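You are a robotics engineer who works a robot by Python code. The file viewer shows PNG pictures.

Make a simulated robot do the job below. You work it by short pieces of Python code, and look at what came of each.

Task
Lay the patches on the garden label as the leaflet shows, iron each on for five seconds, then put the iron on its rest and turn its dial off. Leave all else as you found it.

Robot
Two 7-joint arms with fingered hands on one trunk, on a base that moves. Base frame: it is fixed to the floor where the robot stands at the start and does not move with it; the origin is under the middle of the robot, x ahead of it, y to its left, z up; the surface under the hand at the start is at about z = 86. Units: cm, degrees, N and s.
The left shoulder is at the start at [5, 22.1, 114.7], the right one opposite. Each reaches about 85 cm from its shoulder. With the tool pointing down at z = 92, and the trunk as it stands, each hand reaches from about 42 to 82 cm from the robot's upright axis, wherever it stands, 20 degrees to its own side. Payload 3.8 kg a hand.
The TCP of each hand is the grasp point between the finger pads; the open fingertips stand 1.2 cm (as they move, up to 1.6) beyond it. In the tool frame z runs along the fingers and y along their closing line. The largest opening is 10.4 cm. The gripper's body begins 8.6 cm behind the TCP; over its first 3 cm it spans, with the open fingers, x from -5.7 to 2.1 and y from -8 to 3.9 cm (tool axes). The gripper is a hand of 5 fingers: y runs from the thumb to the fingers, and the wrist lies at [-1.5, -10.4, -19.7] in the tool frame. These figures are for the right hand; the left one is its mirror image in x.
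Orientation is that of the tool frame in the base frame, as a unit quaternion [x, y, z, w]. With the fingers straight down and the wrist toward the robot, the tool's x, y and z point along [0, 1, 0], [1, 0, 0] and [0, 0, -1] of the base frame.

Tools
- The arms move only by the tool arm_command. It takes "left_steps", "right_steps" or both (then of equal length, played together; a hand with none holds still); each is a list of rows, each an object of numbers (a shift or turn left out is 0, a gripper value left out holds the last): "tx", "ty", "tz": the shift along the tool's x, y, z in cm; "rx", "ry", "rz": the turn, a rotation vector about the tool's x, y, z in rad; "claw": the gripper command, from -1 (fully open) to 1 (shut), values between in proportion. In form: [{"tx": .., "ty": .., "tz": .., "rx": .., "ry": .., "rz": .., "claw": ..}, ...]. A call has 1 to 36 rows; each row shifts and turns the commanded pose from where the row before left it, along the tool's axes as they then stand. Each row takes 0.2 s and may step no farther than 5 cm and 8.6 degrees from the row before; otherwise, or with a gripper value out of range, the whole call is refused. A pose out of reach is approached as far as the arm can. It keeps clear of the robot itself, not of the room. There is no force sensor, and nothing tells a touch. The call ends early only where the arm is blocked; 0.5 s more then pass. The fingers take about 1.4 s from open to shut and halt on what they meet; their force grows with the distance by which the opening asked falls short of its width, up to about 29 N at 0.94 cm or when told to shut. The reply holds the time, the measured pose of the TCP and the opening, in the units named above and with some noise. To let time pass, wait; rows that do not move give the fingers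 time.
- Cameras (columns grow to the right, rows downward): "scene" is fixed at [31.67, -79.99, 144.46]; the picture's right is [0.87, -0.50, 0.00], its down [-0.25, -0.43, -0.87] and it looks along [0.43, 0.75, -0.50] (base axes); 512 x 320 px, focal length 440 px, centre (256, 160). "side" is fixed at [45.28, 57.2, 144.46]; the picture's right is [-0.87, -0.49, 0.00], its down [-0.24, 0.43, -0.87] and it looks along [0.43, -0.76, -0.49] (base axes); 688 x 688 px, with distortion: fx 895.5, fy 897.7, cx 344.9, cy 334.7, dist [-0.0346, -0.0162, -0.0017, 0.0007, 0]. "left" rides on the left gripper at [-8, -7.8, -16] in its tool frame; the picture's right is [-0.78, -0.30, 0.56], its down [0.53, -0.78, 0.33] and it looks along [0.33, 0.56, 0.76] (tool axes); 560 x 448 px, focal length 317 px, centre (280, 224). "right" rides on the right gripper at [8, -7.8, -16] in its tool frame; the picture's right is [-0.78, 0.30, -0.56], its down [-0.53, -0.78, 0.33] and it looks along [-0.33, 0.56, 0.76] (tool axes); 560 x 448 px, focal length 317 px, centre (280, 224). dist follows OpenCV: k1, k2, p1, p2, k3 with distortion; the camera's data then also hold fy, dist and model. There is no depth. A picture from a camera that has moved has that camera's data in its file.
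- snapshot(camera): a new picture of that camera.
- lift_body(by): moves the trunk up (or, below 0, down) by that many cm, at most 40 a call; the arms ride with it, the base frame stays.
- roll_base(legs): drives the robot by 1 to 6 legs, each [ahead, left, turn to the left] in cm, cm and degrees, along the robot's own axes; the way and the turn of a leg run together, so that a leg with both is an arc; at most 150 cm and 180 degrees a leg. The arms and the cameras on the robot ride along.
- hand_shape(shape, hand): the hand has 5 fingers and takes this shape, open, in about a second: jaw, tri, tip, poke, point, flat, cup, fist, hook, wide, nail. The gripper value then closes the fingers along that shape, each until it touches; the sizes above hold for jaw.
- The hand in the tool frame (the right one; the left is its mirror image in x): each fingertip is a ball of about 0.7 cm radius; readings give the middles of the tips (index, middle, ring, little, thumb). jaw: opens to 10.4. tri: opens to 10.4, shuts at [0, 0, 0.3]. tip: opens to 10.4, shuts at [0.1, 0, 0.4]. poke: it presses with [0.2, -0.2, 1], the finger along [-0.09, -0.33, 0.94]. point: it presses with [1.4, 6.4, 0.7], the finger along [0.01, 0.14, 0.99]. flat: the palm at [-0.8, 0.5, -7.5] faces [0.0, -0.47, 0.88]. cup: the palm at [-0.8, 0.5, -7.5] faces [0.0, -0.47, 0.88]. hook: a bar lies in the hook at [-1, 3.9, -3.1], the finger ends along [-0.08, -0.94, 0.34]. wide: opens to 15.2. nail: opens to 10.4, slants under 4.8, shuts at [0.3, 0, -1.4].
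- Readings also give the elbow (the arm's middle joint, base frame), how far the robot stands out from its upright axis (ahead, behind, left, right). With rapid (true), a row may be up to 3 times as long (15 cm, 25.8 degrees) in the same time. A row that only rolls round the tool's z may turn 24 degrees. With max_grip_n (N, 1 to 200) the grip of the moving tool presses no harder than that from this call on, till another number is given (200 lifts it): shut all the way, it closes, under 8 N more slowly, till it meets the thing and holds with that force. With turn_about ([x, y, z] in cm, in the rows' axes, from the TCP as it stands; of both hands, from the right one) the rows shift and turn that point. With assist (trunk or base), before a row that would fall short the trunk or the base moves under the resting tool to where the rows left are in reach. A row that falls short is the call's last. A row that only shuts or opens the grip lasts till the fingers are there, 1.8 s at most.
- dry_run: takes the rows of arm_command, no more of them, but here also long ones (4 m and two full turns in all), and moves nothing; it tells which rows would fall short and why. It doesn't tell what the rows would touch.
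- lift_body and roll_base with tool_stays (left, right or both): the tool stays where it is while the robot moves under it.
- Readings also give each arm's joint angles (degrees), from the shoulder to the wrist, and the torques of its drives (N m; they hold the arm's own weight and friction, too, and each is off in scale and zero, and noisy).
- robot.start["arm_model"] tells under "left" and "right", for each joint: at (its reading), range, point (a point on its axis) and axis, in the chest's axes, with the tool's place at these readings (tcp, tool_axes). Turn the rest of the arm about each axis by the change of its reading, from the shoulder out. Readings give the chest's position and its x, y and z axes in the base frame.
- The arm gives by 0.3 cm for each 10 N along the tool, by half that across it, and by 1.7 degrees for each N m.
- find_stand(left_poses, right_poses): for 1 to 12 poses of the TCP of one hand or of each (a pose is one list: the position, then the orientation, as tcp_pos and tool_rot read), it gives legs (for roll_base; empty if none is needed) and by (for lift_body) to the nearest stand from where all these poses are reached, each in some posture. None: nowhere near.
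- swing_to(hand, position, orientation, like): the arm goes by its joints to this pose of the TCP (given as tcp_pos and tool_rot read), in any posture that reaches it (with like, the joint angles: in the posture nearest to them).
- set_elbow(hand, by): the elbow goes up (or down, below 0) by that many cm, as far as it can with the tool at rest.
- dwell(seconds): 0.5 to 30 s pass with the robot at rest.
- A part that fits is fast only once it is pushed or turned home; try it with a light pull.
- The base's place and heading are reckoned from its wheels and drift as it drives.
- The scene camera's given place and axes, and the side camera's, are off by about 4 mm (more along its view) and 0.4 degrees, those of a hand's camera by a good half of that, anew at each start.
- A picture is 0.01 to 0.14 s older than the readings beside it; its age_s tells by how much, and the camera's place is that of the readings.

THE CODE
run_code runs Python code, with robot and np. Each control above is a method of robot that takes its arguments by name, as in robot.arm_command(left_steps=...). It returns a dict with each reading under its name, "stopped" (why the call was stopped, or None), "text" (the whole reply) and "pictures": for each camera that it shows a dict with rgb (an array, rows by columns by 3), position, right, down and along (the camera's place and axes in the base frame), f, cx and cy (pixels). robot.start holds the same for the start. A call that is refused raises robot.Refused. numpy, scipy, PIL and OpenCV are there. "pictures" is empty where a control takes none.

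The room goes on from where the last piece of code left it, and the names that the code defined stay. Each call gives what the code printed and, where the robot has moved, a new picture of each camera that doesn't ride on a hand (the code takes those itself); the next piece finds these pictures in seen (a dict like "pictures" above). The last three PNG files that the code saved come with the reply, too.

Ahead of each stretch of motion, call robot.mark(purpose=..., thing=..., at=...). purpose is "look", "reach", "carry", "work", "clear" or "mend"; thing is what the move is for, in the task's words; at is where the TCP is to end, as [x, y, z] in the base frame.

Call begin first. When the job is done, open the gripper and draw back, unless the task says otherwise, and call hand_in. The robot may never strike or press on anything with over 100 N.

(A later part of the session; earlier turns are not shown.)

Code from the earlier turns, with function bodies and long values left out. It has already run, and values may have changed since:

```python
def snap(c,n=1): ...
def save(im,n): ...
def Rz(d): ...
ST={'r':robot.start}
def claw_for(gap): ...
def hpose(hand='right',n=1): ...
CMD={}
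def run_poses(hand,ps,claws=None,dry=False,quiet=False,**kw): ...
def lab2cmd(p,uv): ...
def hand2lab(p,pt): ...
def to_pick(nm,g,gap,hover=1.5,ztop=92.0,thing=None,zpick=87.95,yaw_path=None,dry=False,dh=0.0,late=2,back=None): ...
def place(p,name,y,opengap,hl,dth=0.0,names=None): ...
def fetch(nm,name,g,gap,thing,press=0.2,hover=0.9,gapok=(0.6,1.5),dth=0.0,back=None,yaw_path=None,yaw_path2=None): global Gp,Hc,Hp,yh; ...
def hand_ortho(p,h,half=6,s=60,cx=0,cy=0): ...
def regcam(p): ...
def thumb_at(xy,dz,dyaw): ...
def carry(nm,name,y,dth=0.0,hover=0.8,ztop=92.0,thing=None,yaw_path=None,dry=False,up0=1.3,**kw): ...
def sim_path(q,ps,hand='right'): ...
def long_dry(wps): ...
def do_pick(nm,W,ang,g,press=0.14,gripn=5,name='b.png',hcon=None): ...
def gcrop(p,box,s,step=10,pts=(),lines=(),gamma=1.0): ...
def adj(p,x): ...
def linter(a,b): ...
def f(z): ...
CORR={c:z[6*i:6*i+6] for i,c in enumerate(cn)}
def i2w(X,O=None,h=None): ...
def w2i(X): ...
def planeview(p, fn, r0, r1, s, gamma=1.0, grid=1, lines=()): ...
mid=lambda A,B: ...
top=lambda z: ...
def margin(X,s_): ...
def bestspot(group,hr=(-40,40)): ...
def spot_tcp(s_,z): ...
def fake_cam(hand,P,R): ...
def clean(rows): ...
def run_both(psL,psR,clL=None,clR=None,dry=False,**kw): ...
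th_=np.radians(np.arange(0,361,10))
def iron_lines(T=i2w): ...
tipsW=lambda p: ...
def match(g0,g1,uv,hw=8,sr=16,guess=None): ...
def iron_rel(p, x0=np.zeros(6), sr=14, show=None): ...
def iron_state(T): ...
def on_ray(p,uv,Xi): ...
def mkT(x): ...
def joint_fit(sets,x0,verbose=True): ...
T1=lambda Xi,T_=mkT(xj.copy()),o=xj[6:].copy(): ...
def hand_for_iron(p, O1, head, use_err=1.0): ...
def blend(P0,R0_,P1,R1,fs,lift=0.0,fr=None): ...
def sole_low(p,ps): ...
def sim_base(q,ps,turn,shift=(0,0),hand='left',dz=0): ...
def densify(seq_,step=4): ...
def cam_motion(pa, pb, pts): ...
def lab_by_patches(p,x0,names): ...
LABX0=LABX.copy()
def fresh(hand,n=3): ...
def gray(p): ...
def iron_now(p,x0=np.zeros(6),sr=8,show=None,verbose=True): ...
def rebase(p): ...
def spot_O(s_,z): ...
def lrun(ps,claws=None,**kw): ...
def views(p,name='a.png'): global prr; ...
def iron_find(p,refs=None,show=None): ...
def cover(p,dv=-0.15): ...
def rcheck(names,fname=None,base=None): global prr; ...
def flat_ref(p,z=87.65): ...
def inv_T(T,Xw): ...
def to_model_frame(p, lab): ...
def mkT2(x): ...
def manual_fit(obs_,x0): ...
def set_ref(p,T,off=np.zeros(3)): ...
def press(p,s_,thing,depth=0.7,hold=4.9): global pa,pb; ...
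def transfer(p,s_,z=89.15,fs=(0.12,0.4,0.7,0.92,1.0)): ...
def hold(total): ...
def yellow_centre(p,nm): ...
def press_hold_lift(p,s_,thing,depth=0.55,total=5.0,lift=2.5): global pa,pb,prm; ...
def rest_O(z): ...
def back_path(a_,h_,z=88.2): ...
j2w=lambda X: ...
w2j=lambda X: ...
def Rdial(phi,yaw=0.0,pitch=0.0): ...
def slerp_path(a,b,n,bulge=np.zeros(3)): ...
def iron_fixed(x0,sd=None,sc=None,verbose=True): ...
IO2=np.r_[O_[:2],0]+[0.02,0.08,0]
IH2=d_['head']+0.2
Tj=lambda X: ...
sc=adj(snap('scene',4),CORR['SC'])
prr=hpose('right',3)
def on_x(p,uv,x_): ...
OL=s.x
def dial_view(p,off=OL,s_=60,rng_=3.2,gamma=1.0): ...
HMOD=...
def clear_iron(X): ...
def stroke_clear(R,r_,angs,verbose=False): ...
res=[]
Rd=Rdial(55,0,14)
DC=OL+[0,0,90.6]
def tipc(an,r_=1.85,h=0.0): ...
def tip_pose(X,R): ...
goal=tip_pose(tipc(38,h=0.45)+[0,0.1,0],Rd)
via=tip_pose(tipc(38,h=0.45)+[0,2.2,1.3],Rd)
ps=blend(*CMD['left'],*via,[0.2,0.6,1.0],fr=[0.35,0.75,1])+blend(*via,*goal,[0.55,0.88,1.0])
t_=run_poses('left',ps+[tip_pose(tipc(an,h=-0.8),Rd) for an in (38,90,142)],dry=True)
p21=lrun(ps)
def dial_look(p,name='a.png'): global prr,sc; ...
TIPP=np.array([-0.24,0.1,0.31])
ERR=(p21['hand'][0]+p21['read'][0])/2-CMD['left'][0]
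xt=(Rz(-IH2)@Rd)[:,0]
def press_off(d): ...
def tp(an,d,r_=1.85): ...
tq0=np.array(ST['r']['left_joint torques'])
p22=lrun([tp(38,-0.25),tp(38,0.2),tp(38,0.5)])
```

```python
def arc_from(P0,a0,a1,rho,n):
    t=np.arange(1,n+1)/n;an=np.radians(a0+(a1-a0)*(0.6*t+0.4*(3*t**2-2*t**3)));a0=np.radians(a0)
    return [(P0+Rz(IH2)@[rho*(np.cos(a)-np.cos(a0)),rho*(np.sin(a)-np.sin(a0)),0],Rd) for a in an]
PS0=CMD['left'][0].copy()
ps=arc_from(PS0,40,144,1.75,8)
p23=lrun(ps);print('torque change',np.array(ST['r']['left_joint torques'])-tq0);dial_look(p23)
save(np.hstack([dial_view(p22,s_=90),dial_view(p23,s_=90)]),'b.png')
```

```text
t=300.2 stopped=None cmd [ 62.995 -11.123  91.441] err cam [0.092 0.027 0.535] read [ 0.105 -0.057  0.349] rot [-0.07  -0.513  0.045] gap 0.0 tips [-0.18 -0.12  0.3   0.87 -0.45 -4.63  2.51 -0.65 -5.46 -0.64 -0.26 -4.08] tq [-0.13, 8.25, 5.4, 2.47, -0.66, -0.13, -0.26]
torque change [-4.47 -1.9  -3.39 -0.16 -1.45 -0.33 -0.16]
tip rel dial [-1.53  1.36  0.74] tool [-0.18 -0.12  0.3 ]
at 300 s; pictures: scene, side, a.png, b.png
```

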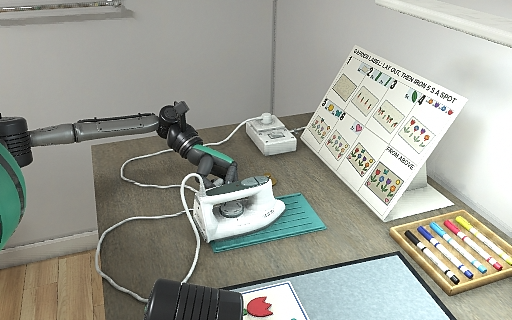

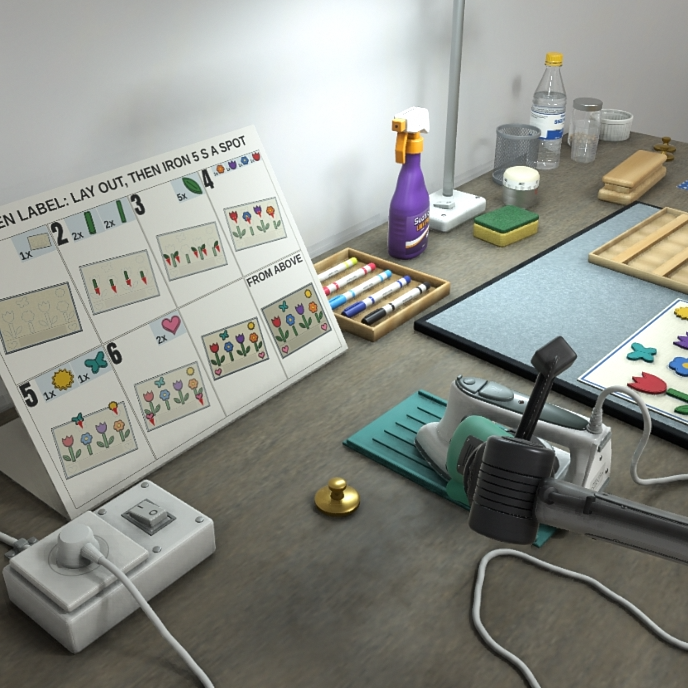

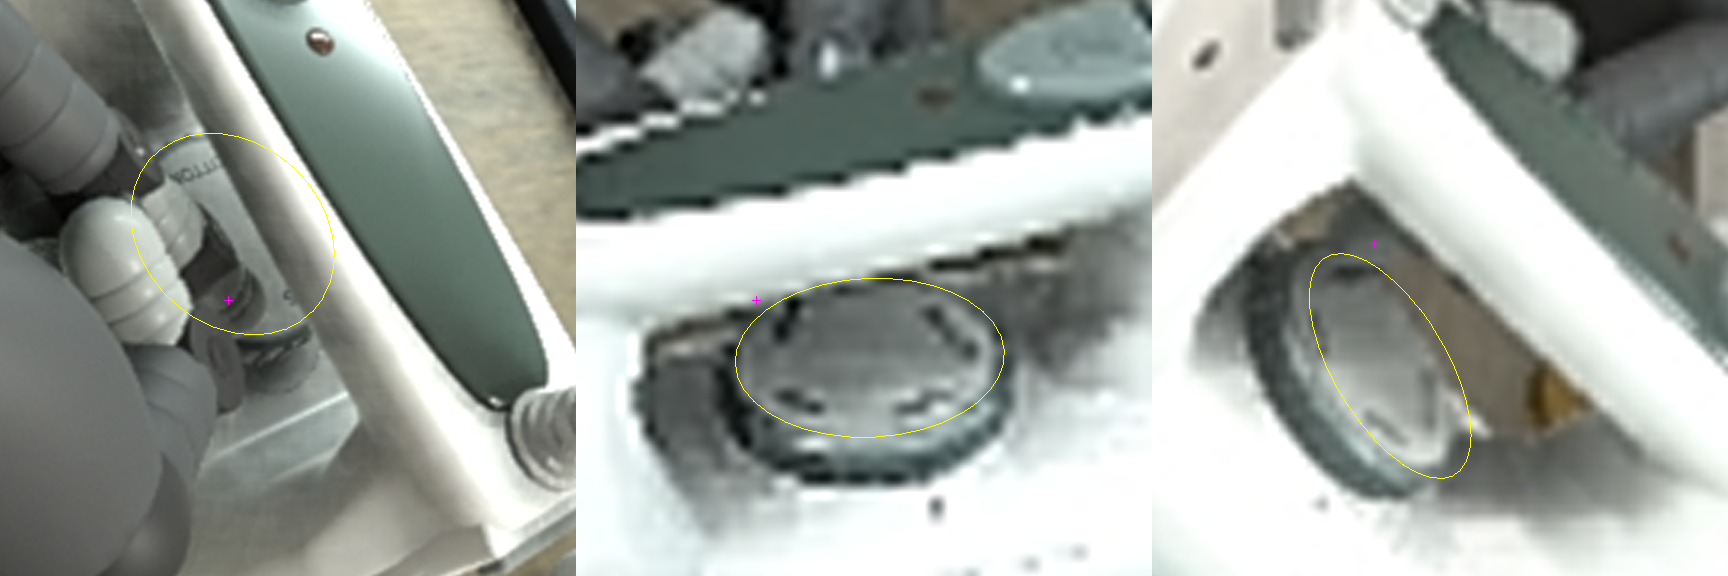

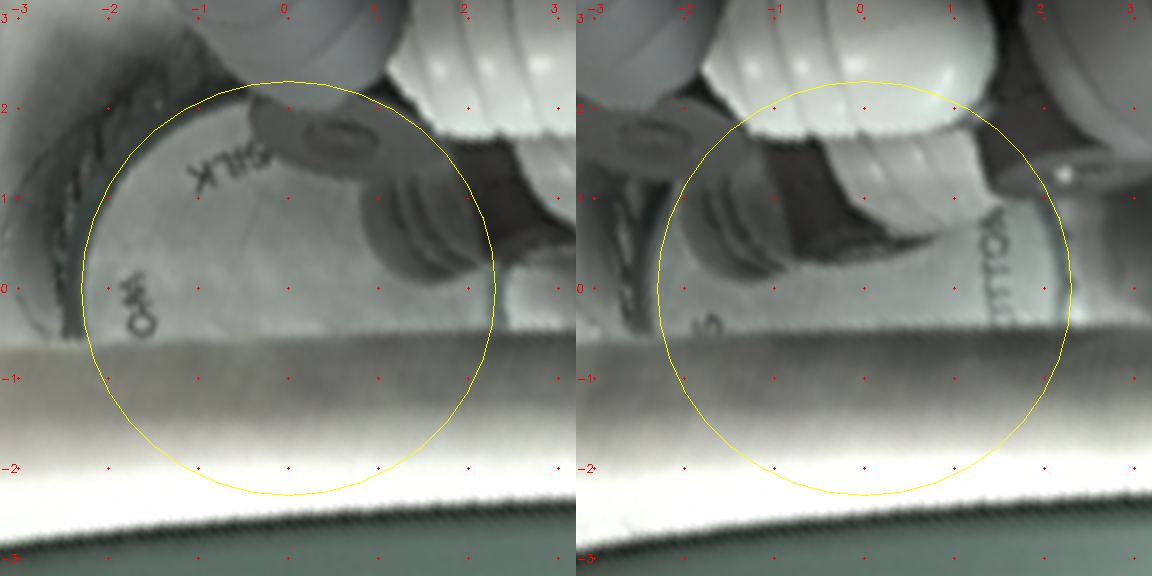

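```python
def restroke(a0,a1,n):
    Pe=CMD['left'][0];Ps=arc_from(PS0,40,a0,1.75,1)[-1][0];upv=np.array([0,0,1.0])+Rz(IH2)@[0,0.15,0]
    ps=[(Pe+upv*0.75,Rd),(Pe+(Ps-Pe)*0.3+upv*1.05,Rd),(Pe+(Ps-Pe)*0.85+upv*1.05,Rd),(Ps+upv*0.7,Rd),(Ps+[0,0,0.2],Rd),(Ps,Rd)]
    return ps+arc_from(Ps,a0,a1,1.75,n)
ps=restroke(40,144,7)
t_=run_poses('left',ps,dry=True);assert t_.startswith('every'),t_
p24=lrun(ps);print('torque change',np.array(ST['r']['left_joint torques'])-tq0);dial_look(p24)
save(np.hstack([dial_view(p24,s_=90),planeview(sc,lambda A,B:j2w(np.stack([A,B,0*A+90.6],-1)),(-3.2,3.2),(-3.2,3.2),90,1.3)]),'b.png')
```

```text
t=303.4 stopped=None cmd [ 62.995 -11.123  91.441] err cam [ 0.089 -0.021  0.474] read [ 0.135 -0.057  0.329] rot [-0.205 -0.432 -0.127] gap 0.0 tips [-0.18 -0.12  0.3   0.87 -0.45 -4.63  2.51 -0.65 -5.46 -0.64 -0.26 -4.08] tq [0.32, 8.48, 5.33, 2.15, -0.62, -0.23, -0.27]
torque change [-4.02 -1.67 -3.46 -0.48 -1.41 -0.43 -0.17]
tip rel dial [-1.53  1.32  0.68] tool [-0.18 -0.12  0.3 ]
at 303 s; pictures: scene, side, a.png, b.png
```

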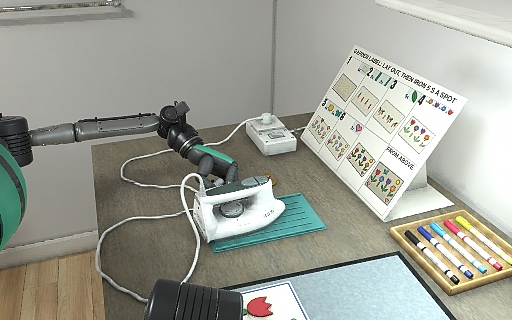

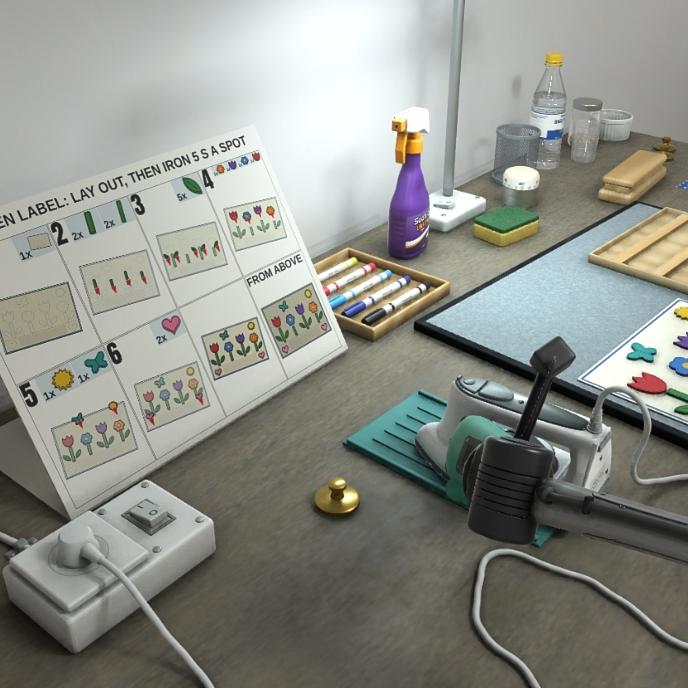

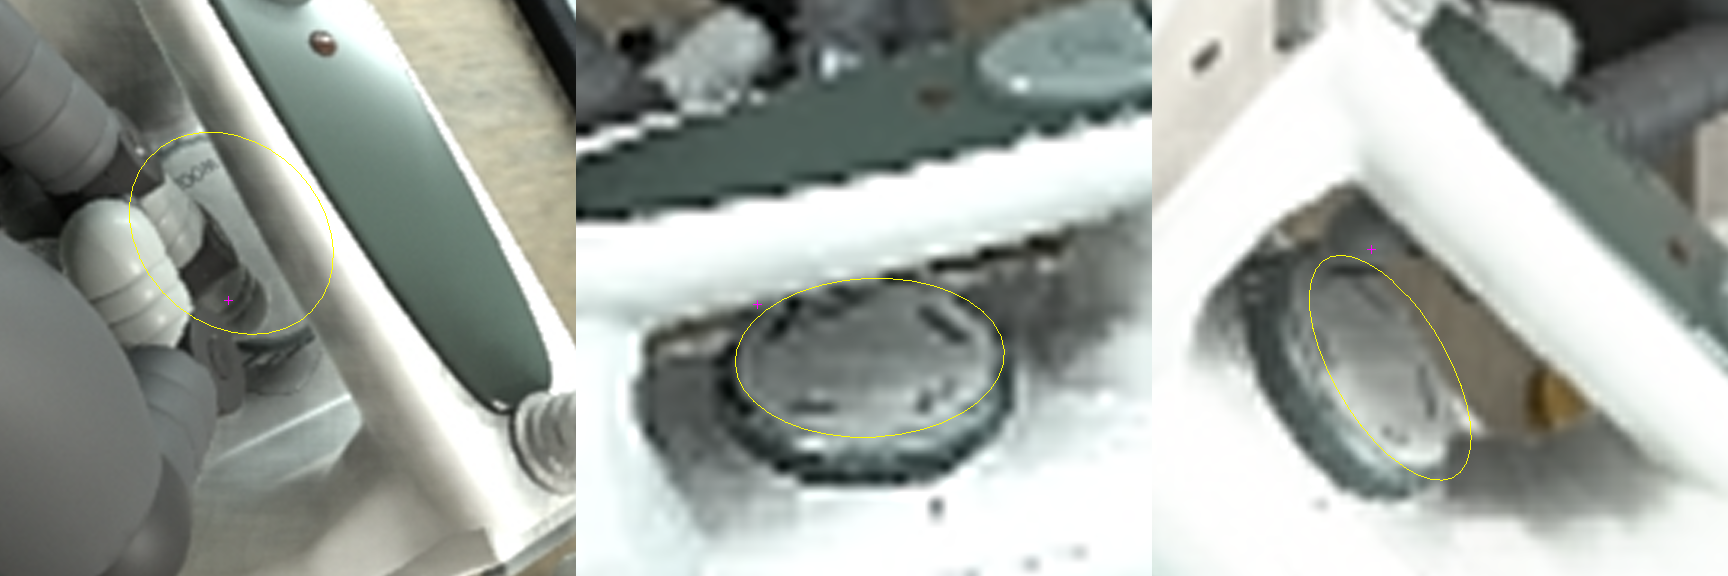

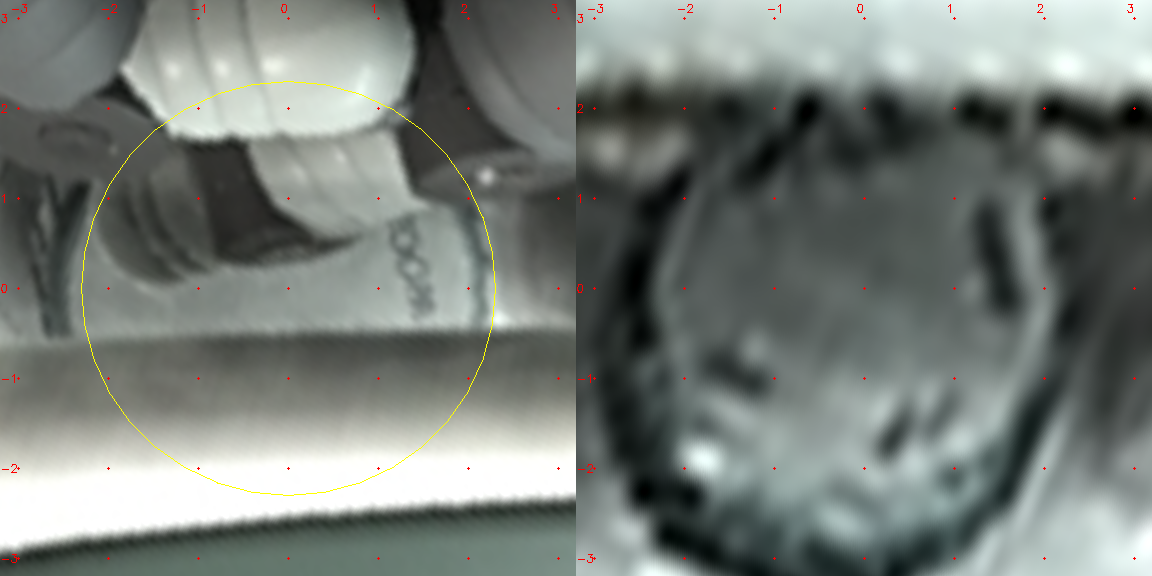

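```python
ps=restroke(50,124,6)
t_=run_poses('left',ps,dry=True);assert t_.startswith('every'),t_
p25=lrun(ps);print('torque change',np.array(ST['r']['left_joint torques'])-tq0);dial_look(p25)
save(np.hstack([dial_view(p25,s_=90),planeview(sc,lambda A,B:j2w(np.stack([A,B,0*A+90.6],-1)),(-3.2,3.2),(-3.2,3.2),90,1.3)]),'b.png')
```

```text
t=306.3 stopped=None cmd [ 63.468 -10.742  91.441] err cam [ 0.125 -0.119  0.526] read [-0.028 -0.158  0.469] rot [-0.213 -0.442 -0.032] gap 0.0 tips [-0.18 -0.12  0.3   0.87 -0.45 -4.63  2.51 -0.65 -5.46 -0.64 -0.26 -4.08] tq [0.24, 8.53, 5.02, 2.28, -0.62, -0.45, -0.29]
torque change [-4.1  -1.62 -3.77 -0.35 -1.41 -0.65 -0.19]
tip rel dial [-1.05  1.64  0.73] tool [-0.18 -0.12  0.3 ]
at 306 s; pictures: scene, side, a.png, b.png
```

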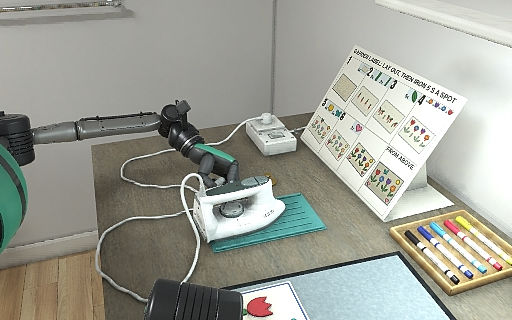

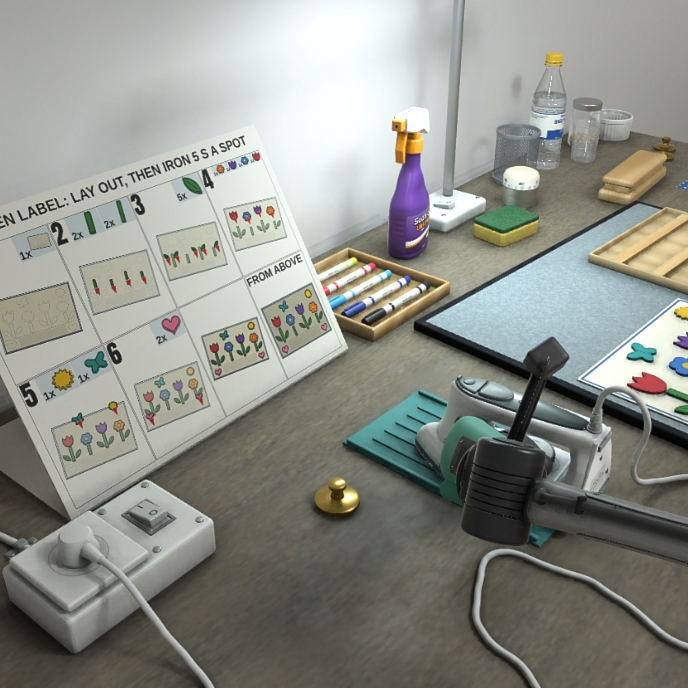

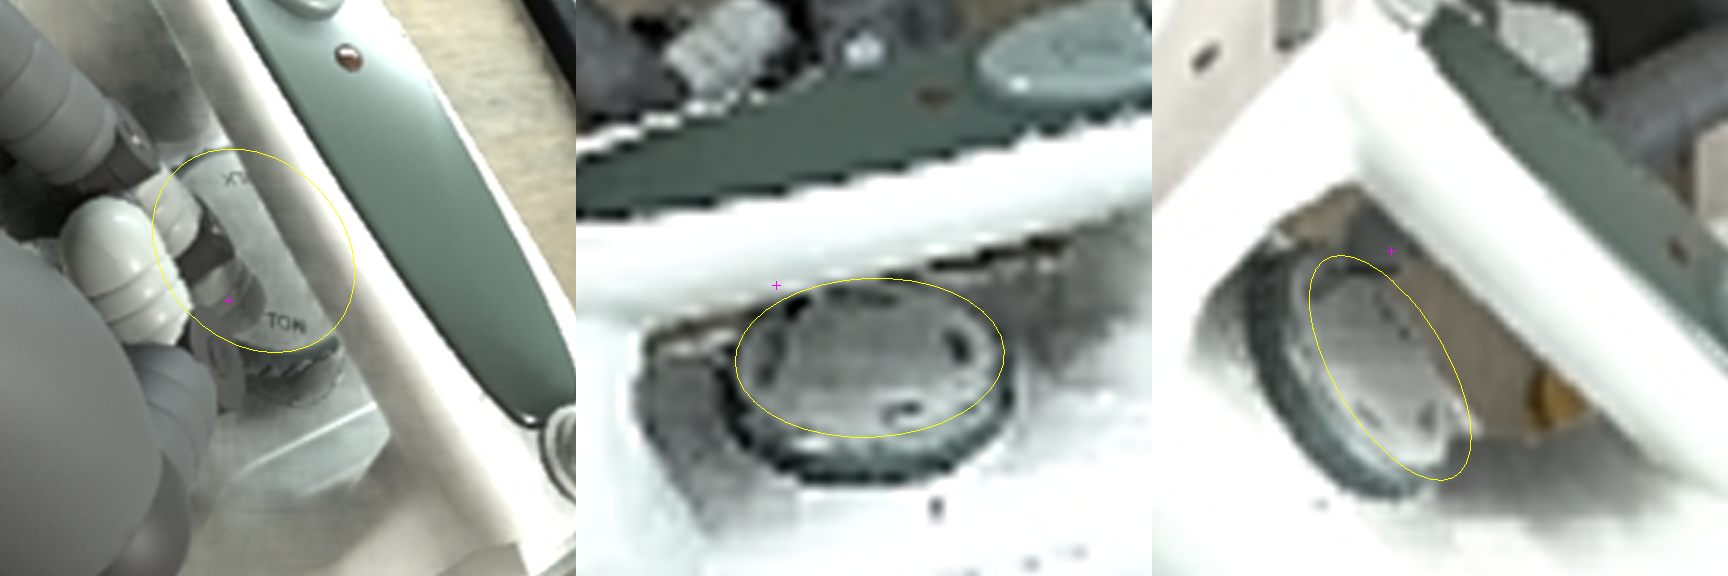

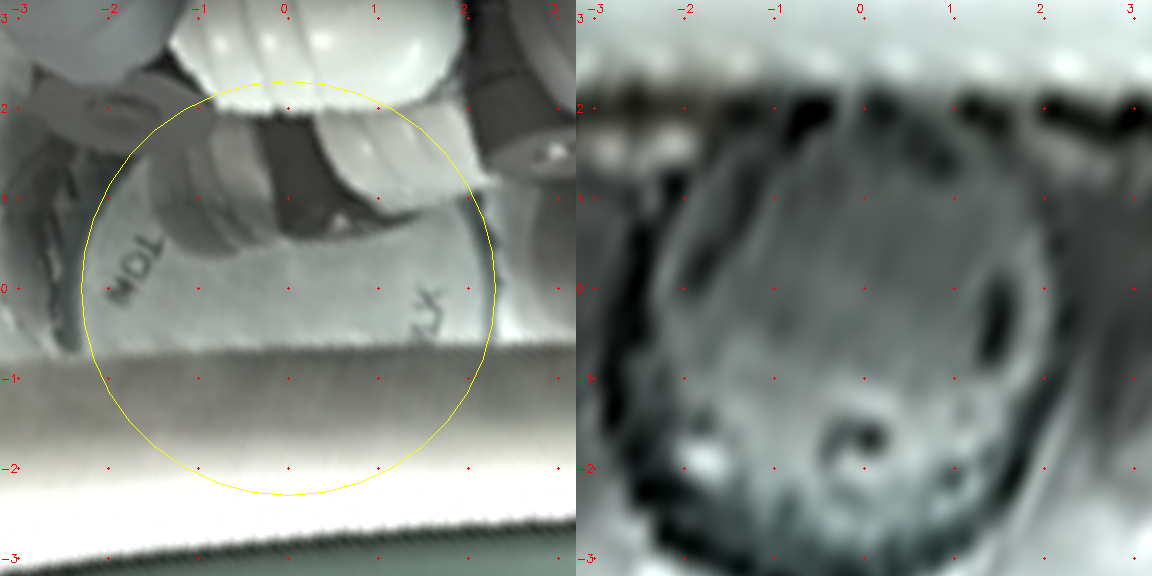

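```python
ps=arc_from(CMD['left'][0],124,141,1.75,2)
p26=lrun(ps+[ps[-1]]);print('torque change',np.array(ST['r']['left_joint torques'])-tq0);dial_look(p26)
save(np.hstack([dial_view(p25,s_=90),dial_view(p26,s_=90),planeview(sc,lambda A,B:j2w(np.stack([A,B,0*A+90.6],-1)),(-3.2,3.2),(-3.2,3.2),90,1.3)]),'b.png')
```

```text
t=307.4 stopped=None cmd [ 63.057 -11.056  91.441] err cam [ 0.226 -0.017  0.521] read [0.183 0.116 0.379] rot [-0.247 -0.429 -0.067] gap 0.0 tips [-0.19  0.02  0.28  0.87 -0.45 -4.63  2.51 -0.65 -5.46 -0.64 -0.26 -4.08] tq [-0.08, 8.27, 4.99, 2.54, -0.63, -0.49, -0.26]
torque change [-4.42 -1.88 -3.8  -0.09 -1.42 -0.69 -0.16]
tip rel dial [-1.2   1.39  0.73] tool [-0.19  0.02  0.28]
at 307 s; pictures: scene, side, a.png, b.png
```

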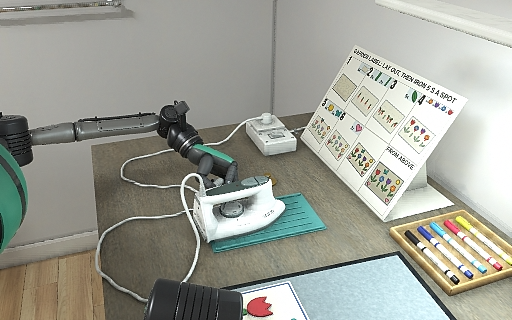

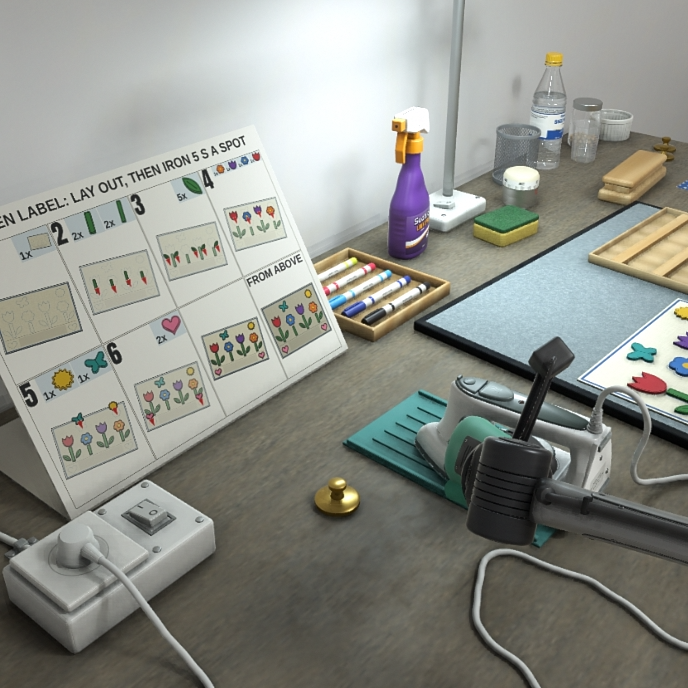

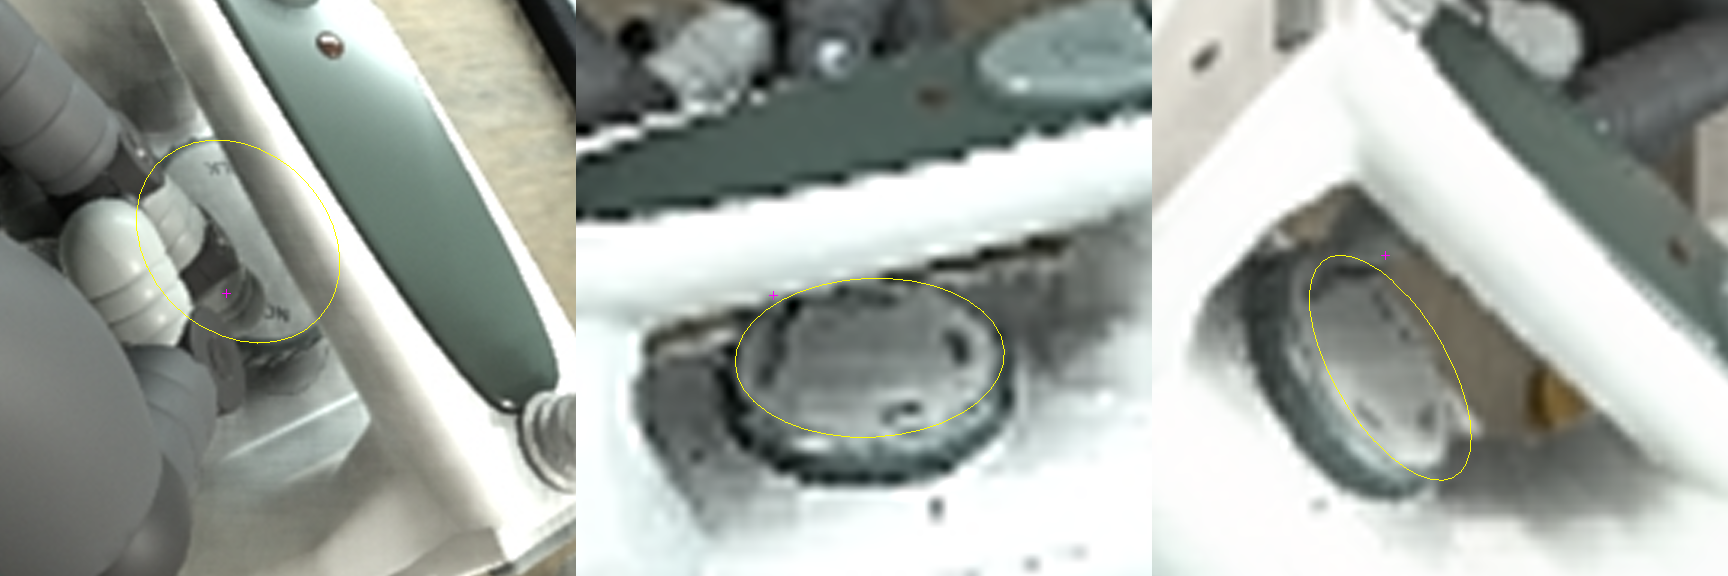

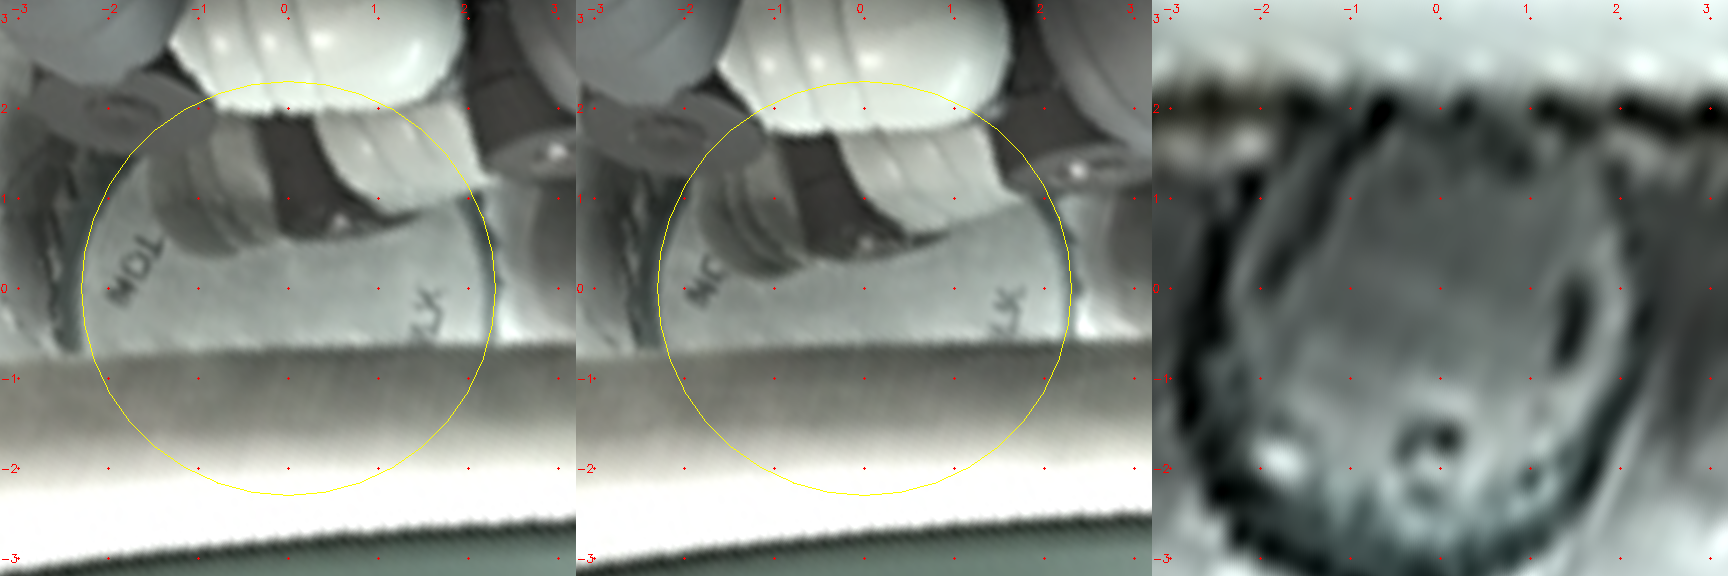

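```python
import inspect
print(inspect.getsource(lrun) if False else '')
print(CMD['left'][0], CMD['right'][0], IO2, IH2)
print(CMD['left'][1])
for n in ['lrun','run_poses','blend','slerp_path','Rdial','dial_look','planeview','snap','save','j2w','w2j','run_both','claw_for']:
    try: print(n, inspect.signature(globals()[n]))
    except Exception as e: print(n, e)
print(w2j(np.array(CMD['left'][0])))
```

```text
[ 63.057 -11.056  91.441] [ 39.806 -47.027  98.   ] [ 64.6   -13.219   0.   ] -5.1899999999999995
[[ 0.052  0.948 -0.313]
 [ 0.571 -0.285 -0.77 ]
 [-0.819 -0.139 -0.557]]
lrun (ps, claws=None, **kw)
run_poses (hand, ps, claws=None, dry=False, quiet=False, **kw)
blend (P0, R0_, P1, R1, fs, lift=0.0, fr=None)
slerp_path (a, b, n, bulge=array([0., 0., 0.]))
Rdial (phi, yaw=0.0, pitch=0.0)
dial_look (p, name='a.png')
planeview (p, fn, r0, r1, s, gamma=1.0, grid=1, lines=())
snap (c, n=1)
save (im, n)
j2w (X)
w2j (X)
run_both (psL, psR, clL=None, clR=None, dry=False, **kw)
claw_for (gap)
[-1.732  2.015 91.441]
at 307 s; pictures: none, as the robot has not moved
```

```python
P0=np.array(CMD['left'][0]); Rd_=CMD['left'][1]
offs=[(0,0.3,0.9),(0,1.6,1.6),(0,4.2,2.6),(0,7.5,4.2),(-0.5,10.5,6.5),(-1.5,13,9)]
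ps=[(P0+Rz(IH2)@np.array([a,b,0.])+np.array([0,0,z]),Rd_) for a,b,z in offs]
print(run_poses('left',ps,dry=True))
s=snap('side'); sc=snap('scene'); l=snap('left')
from PIL import Image
Image.fromarray(s['rgb']).save('a.png'); Image.fromarray(sc['rgb']).resize((1024,640)).save('b.png'); Image.fromarray(l['rgb']).resize((1120,896)).save('c.png')
```

```text
every row is in reach
left fingertips at the last pose, as now bent (base frame): [[62.7, 1.7, 100.5], [64.0, 6.3, 102.4], [64.0, 7.9, 101.6], [64.2, 9.1, 100.9], [63.8, 5.0, 103.3]]
at 307 s; pictures: scene, side, a.png, b.png, c.png
```

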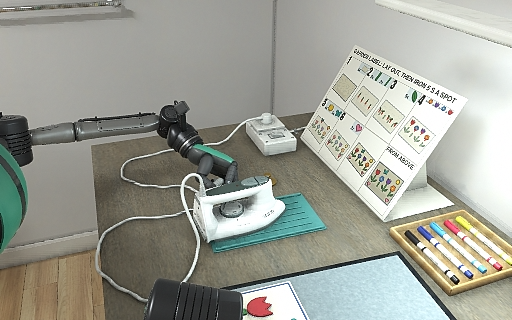

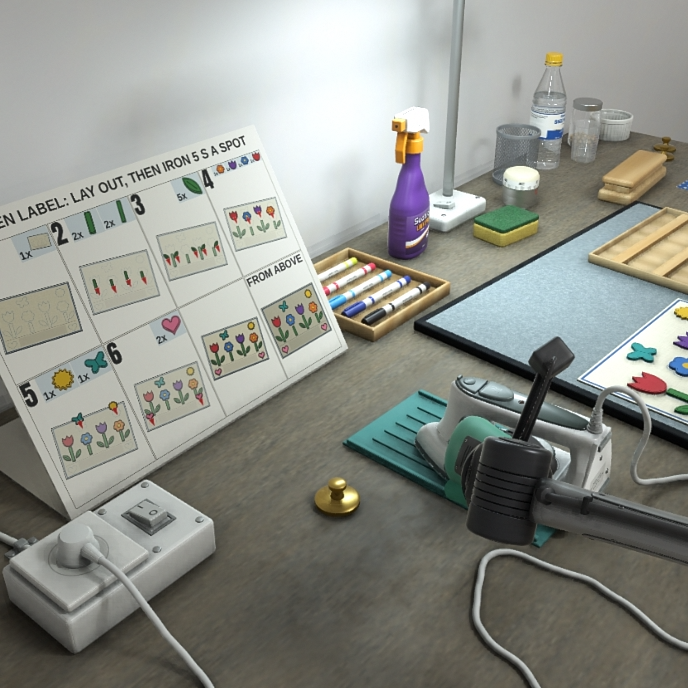

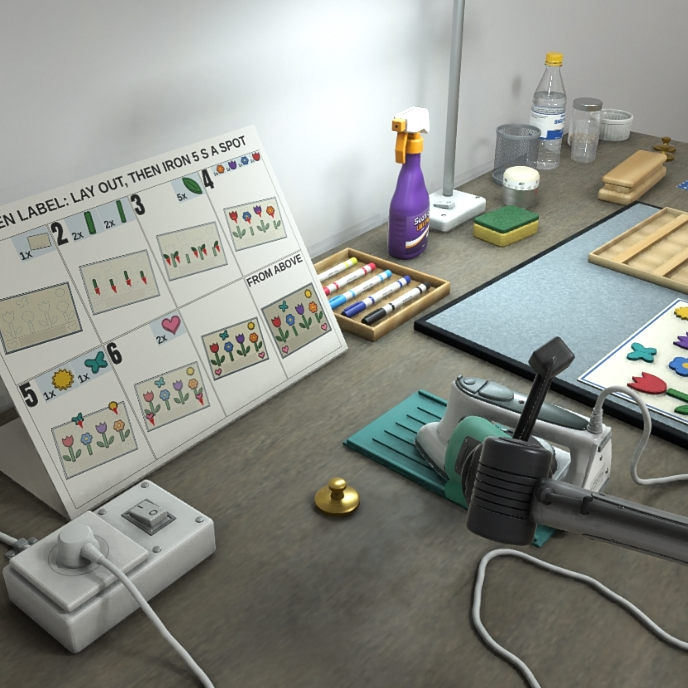

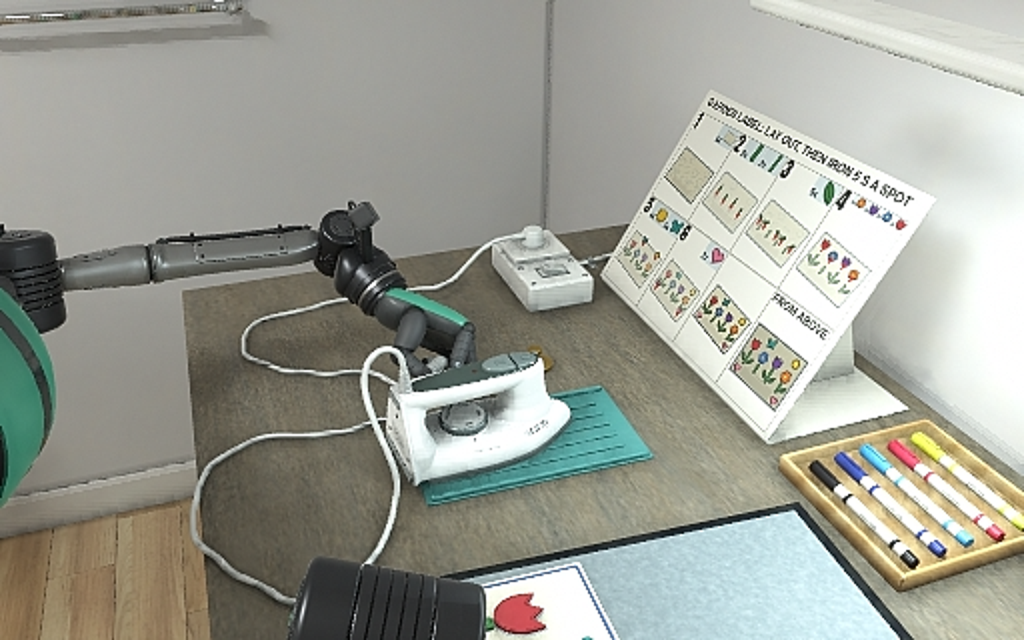

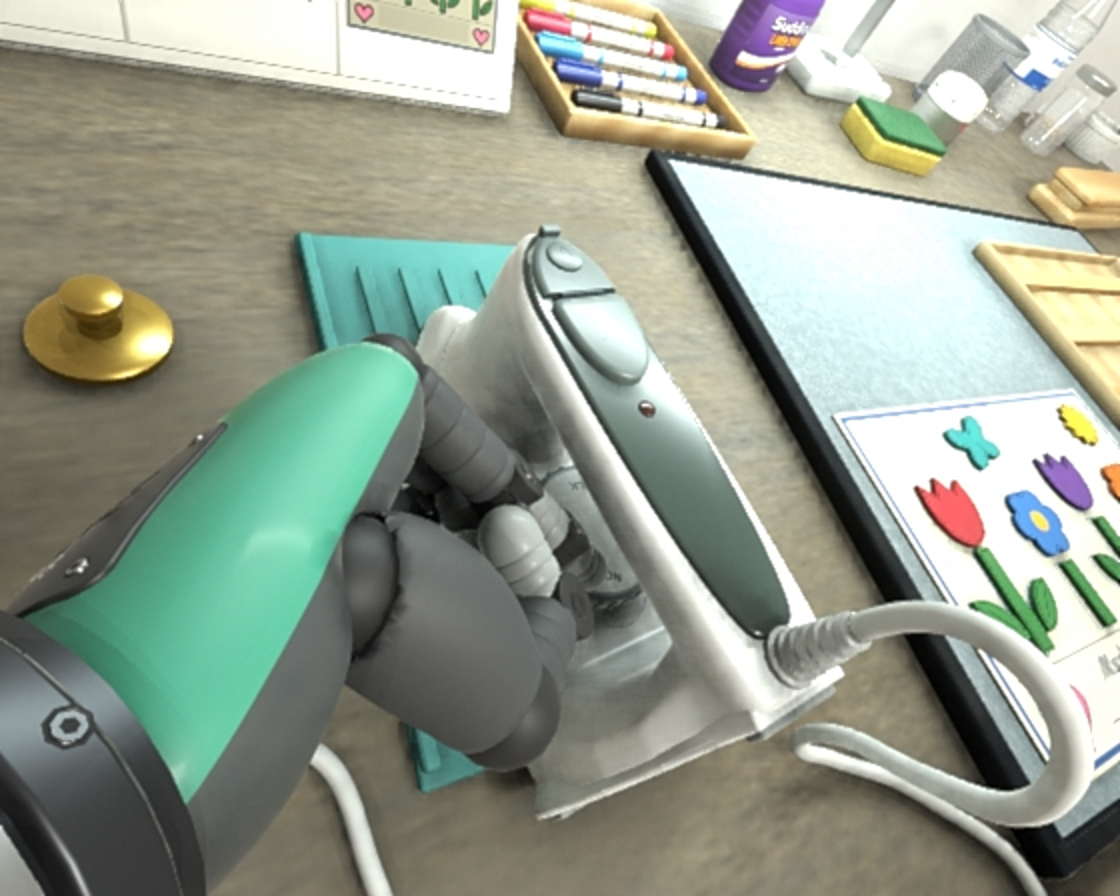

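```python
PR=np.array(CMD['right'][0]); RR=CMD['right'][1]
fs=[0.05,0.2,0.42,0.66,0.88,1.0]
psR=[(PR+f*np.array([-4.0,-2.0,6.0]),RR) for f in fs]
c0=claw_for(4.2)
clR=[float(c0+(-1-c0)*f) for f in [0.2,0.4,0.6,0.8,1,1]]
print(run_both(ps,psR,None,clR,dry=True))
robot.mark(purpose='clear',thing="iron's dial",at=[float(v) for v in ps[-1][0]])
r=run_both(ps,psR,None,clR)
print(r['text'][:1500] if isinstance(r,dict) else r)
s=snap('side',4); l=snap('left',3)
im=planeview(s, lambda A,B: j2w(np.stack([A,B,0*A+90.6],-1)),(-3.5,3.5),(-3.5,3.5),90)
save(im,'a.png')
im=planeview(l, lambda A,B: j2w(np.stack([A,B,0*A+90.6],-1)),(-3.5,3.5),(-3.5,3.5),90)
save(im,'b.png')
Image.fromarray(np.clip(l['rgb'],0,255).astype('uint8')).resize((1120,896),Image.LANCZOS).save('c.png')
```

```text
every row is in reach
left fingertips at the last pose, as now bent (base frame): [[62.7, 1.7, 100.5], [64.0, 6.3, 102.4], [64.0, 7.9, 101.6], [64.2, 9.1, 100.9], [63.8, 5.0, 103.3]]
right fingertips at the last pose, as now bent (base frame): [[36.2, -46.2, 105.3], [36.6, -49.4, 108.6], [38.1, -50.1, 109.4], [39.2, -50.4, 110.1], [35.1, -51.8, 105.4]]
left t=309.5 cmd [ 62.739   2.027 100.441] err cam [ 0.212 -0.107  0.181] read [ 0.121 -0.117  0.009] rot [-0.006 -0.263 -0.207] gap 0.0 q=[-41.8, 71.5, 65.4, 59.0, 130.9, -92.2, -10.2]
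right t=309.5 cmd [ 35.806 -49.027 104.   ] err cam [-0.067  0.048 -0.147] read [-0.116  0.007 -0.02 ] rot [-0.302 -0.1   -0.059] gap 10.38 q=[95.8, 36.5, -71.4, 122.3, 110.0, -70.7, -20.2]
[{'position': array([ 60.08,  11.85, 117.16]), 'right': array([-0.499, -0.786,  0.365]), 'down': array([-0.81 ,  0.273, -0.519]), 'along': array([ 0.308, -0.554, -0.773]), 'f': 316.9, 'cx': 280.0, 'cy': 224.0, 'age_s': 0.083, 'rgb': array([[[220, 216, 187],
        [219, 215, 186],
        [220, 216, 187],
        ...,
        [249, 249, 237],
        [249, 249, 237],
        [249, 249, 236]],

       [[219, 215, 186],
        [218, 215, 186],
        [220, 215, 187],
        ...,
        [249, 249, 237],
        [250, 249, 237],
        [249, 249, 236]],

       [[220, 216, 187],
        [220, 216, 188],
        [219, 215, 187],
        ...,
        [249, 248, 236],
        [249, 249, 236],
        [250, 249, 236]],

       ...,

       [[151, 152, 143],
        [152, 152, 144],
        [151, 152, 143],
        ...,
        [162, 133,  96],
        [161, 131,  93],
        [171, 139, 102]],

       [[151, 152, 143],
        [150, 151, 142],
        [151, 152, 143],
        ...,
        [156, 126,  89],
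        [168, 137,  99],
        [172, 141, 102]],

       [[150, 151, 142],
        [151, 152, 143],
        [151, 152, 143],
        ...,
        [164, 134,  97],
        [174, 143, 104],
        [173, 143, 103]]], shape=(448, 560, 3), dtype=uint8), 'hand': (array([ 62.951,   1.92 , 100.622]), array([[ 0.058,  0.948, -0.313],
       [ 0.571, -0.289, -0.769],
       [-0.819, -0.134, -0.558]])), 'tips': array([[-0.21,  0.07,  0.29],
       [ 0.87, -0.45, -4.63],
       [ 2.51, -0.65, -5.46],
       [ 3.71, -0.85, -6.1 ],
       [-0.64, -0.26, -4.08]]), 'gap': 0.0, 'cmd': (array([ 62.739,   2.027, 100.441]), array([[ 0.052,  0.948, -0.313],
       [ 0.571, -0.285, -0.77 ],
       [-0.819, -0.139, -0.557]])), 'read': (array([ 62.86,   1.91, 100.45]), array([[ 0.055,  0.948, -0.313],
       [ 0.57 , -0.287, -0.77 ],
       [-0.82 , -0.136, -0.556]]))}, {'position': array([ 26.43, -55.18, 119.83]), 'right': array([0.815, 0.157, 0.558]), 'down': array([ 0.39 , -0.86 , -0.328]), 'along': array([ 0.428,  0.485, -0.762]), 'f': 316.9, 'cx': 280.0, 'cy': 224.0, 'age_s': 0.092, 'rgb': array([[[ 49,  49,  46],
        [ 50,  50,  46],
        [ 91,  91,  85],
        ...,
        [178, 173, 164],
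        [177, 172, 164],
        [177, 172, 165]],

       [[ 47,  47,  43],
        [ 99,  99,  94],
        [153, 153, 147],
        ...,
        [178, 174, 165],
        [178, 172, 165],
        [177, 172, 164]],

       [[ 78,  78,  72],
        [154, 155, 148],
        [156, 157, 150],
        ...,
        [177, 172, 164],
        [177, 171, 164],
        [176, 171, 164]],

       ...,

       [[162, 135,  99],
        [161, 134,  98],
        [162, 134,  99],
        ...,
        [ 36,  35,  32],
        [ 38,  37,  35],
        [ 39,  37,  36]],

       [[163, 137, 100],
        [163, 136, 100],
        [162, 135,  99],
        ...,
        [ 37,  36,  33],
        [ 37,  36,  34],
        [ 38,  36,  35]],

       [[163, 136, 100],
        [163, 137, 101],
        [161, 133,  99],
        ...,
        [ 37,  37,  34],
        [ 38,  37,  35],
        [ 39,  38,  37]]], shape=(448, 560, 3), dtype=uint8), 'hand': (array([ 35.738, -48.979, 103.853]), array([[-0.985,  0.175,  0.002],
       [ 0.175,  0.985, -0.005],
       [-0.003, -0.005, -1.   ]])), 'tips': array([[ 0.02,  5.76,  0.18],
       [-0.94, -0.3 , -4.79],
       [-2.53, -0.7 , -5.47],
       [-3.58, -0.77, -6.22],
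       [ 0.05, -5.83,  0.22]]), 'gap': 10.38, 'cmd': (array([ 35.806, -49.027, 104.   ]), array([[-0.985,  0.174,  0.   ],
       [ 0.174,  0.985,  0.   ],
       [ 0.   ,  0.   , -1.   ]])), 'read': (array([ 35.69, -49.02, 103.98]), array([[-0.985,  0.173,  0.004],
       [ 0.173,  0.985, -0.004],
       [-0.004, -0.004, -1.   ]]))}]
at 310 s; pictures: scene, side, a.png, b.png, c.png
```

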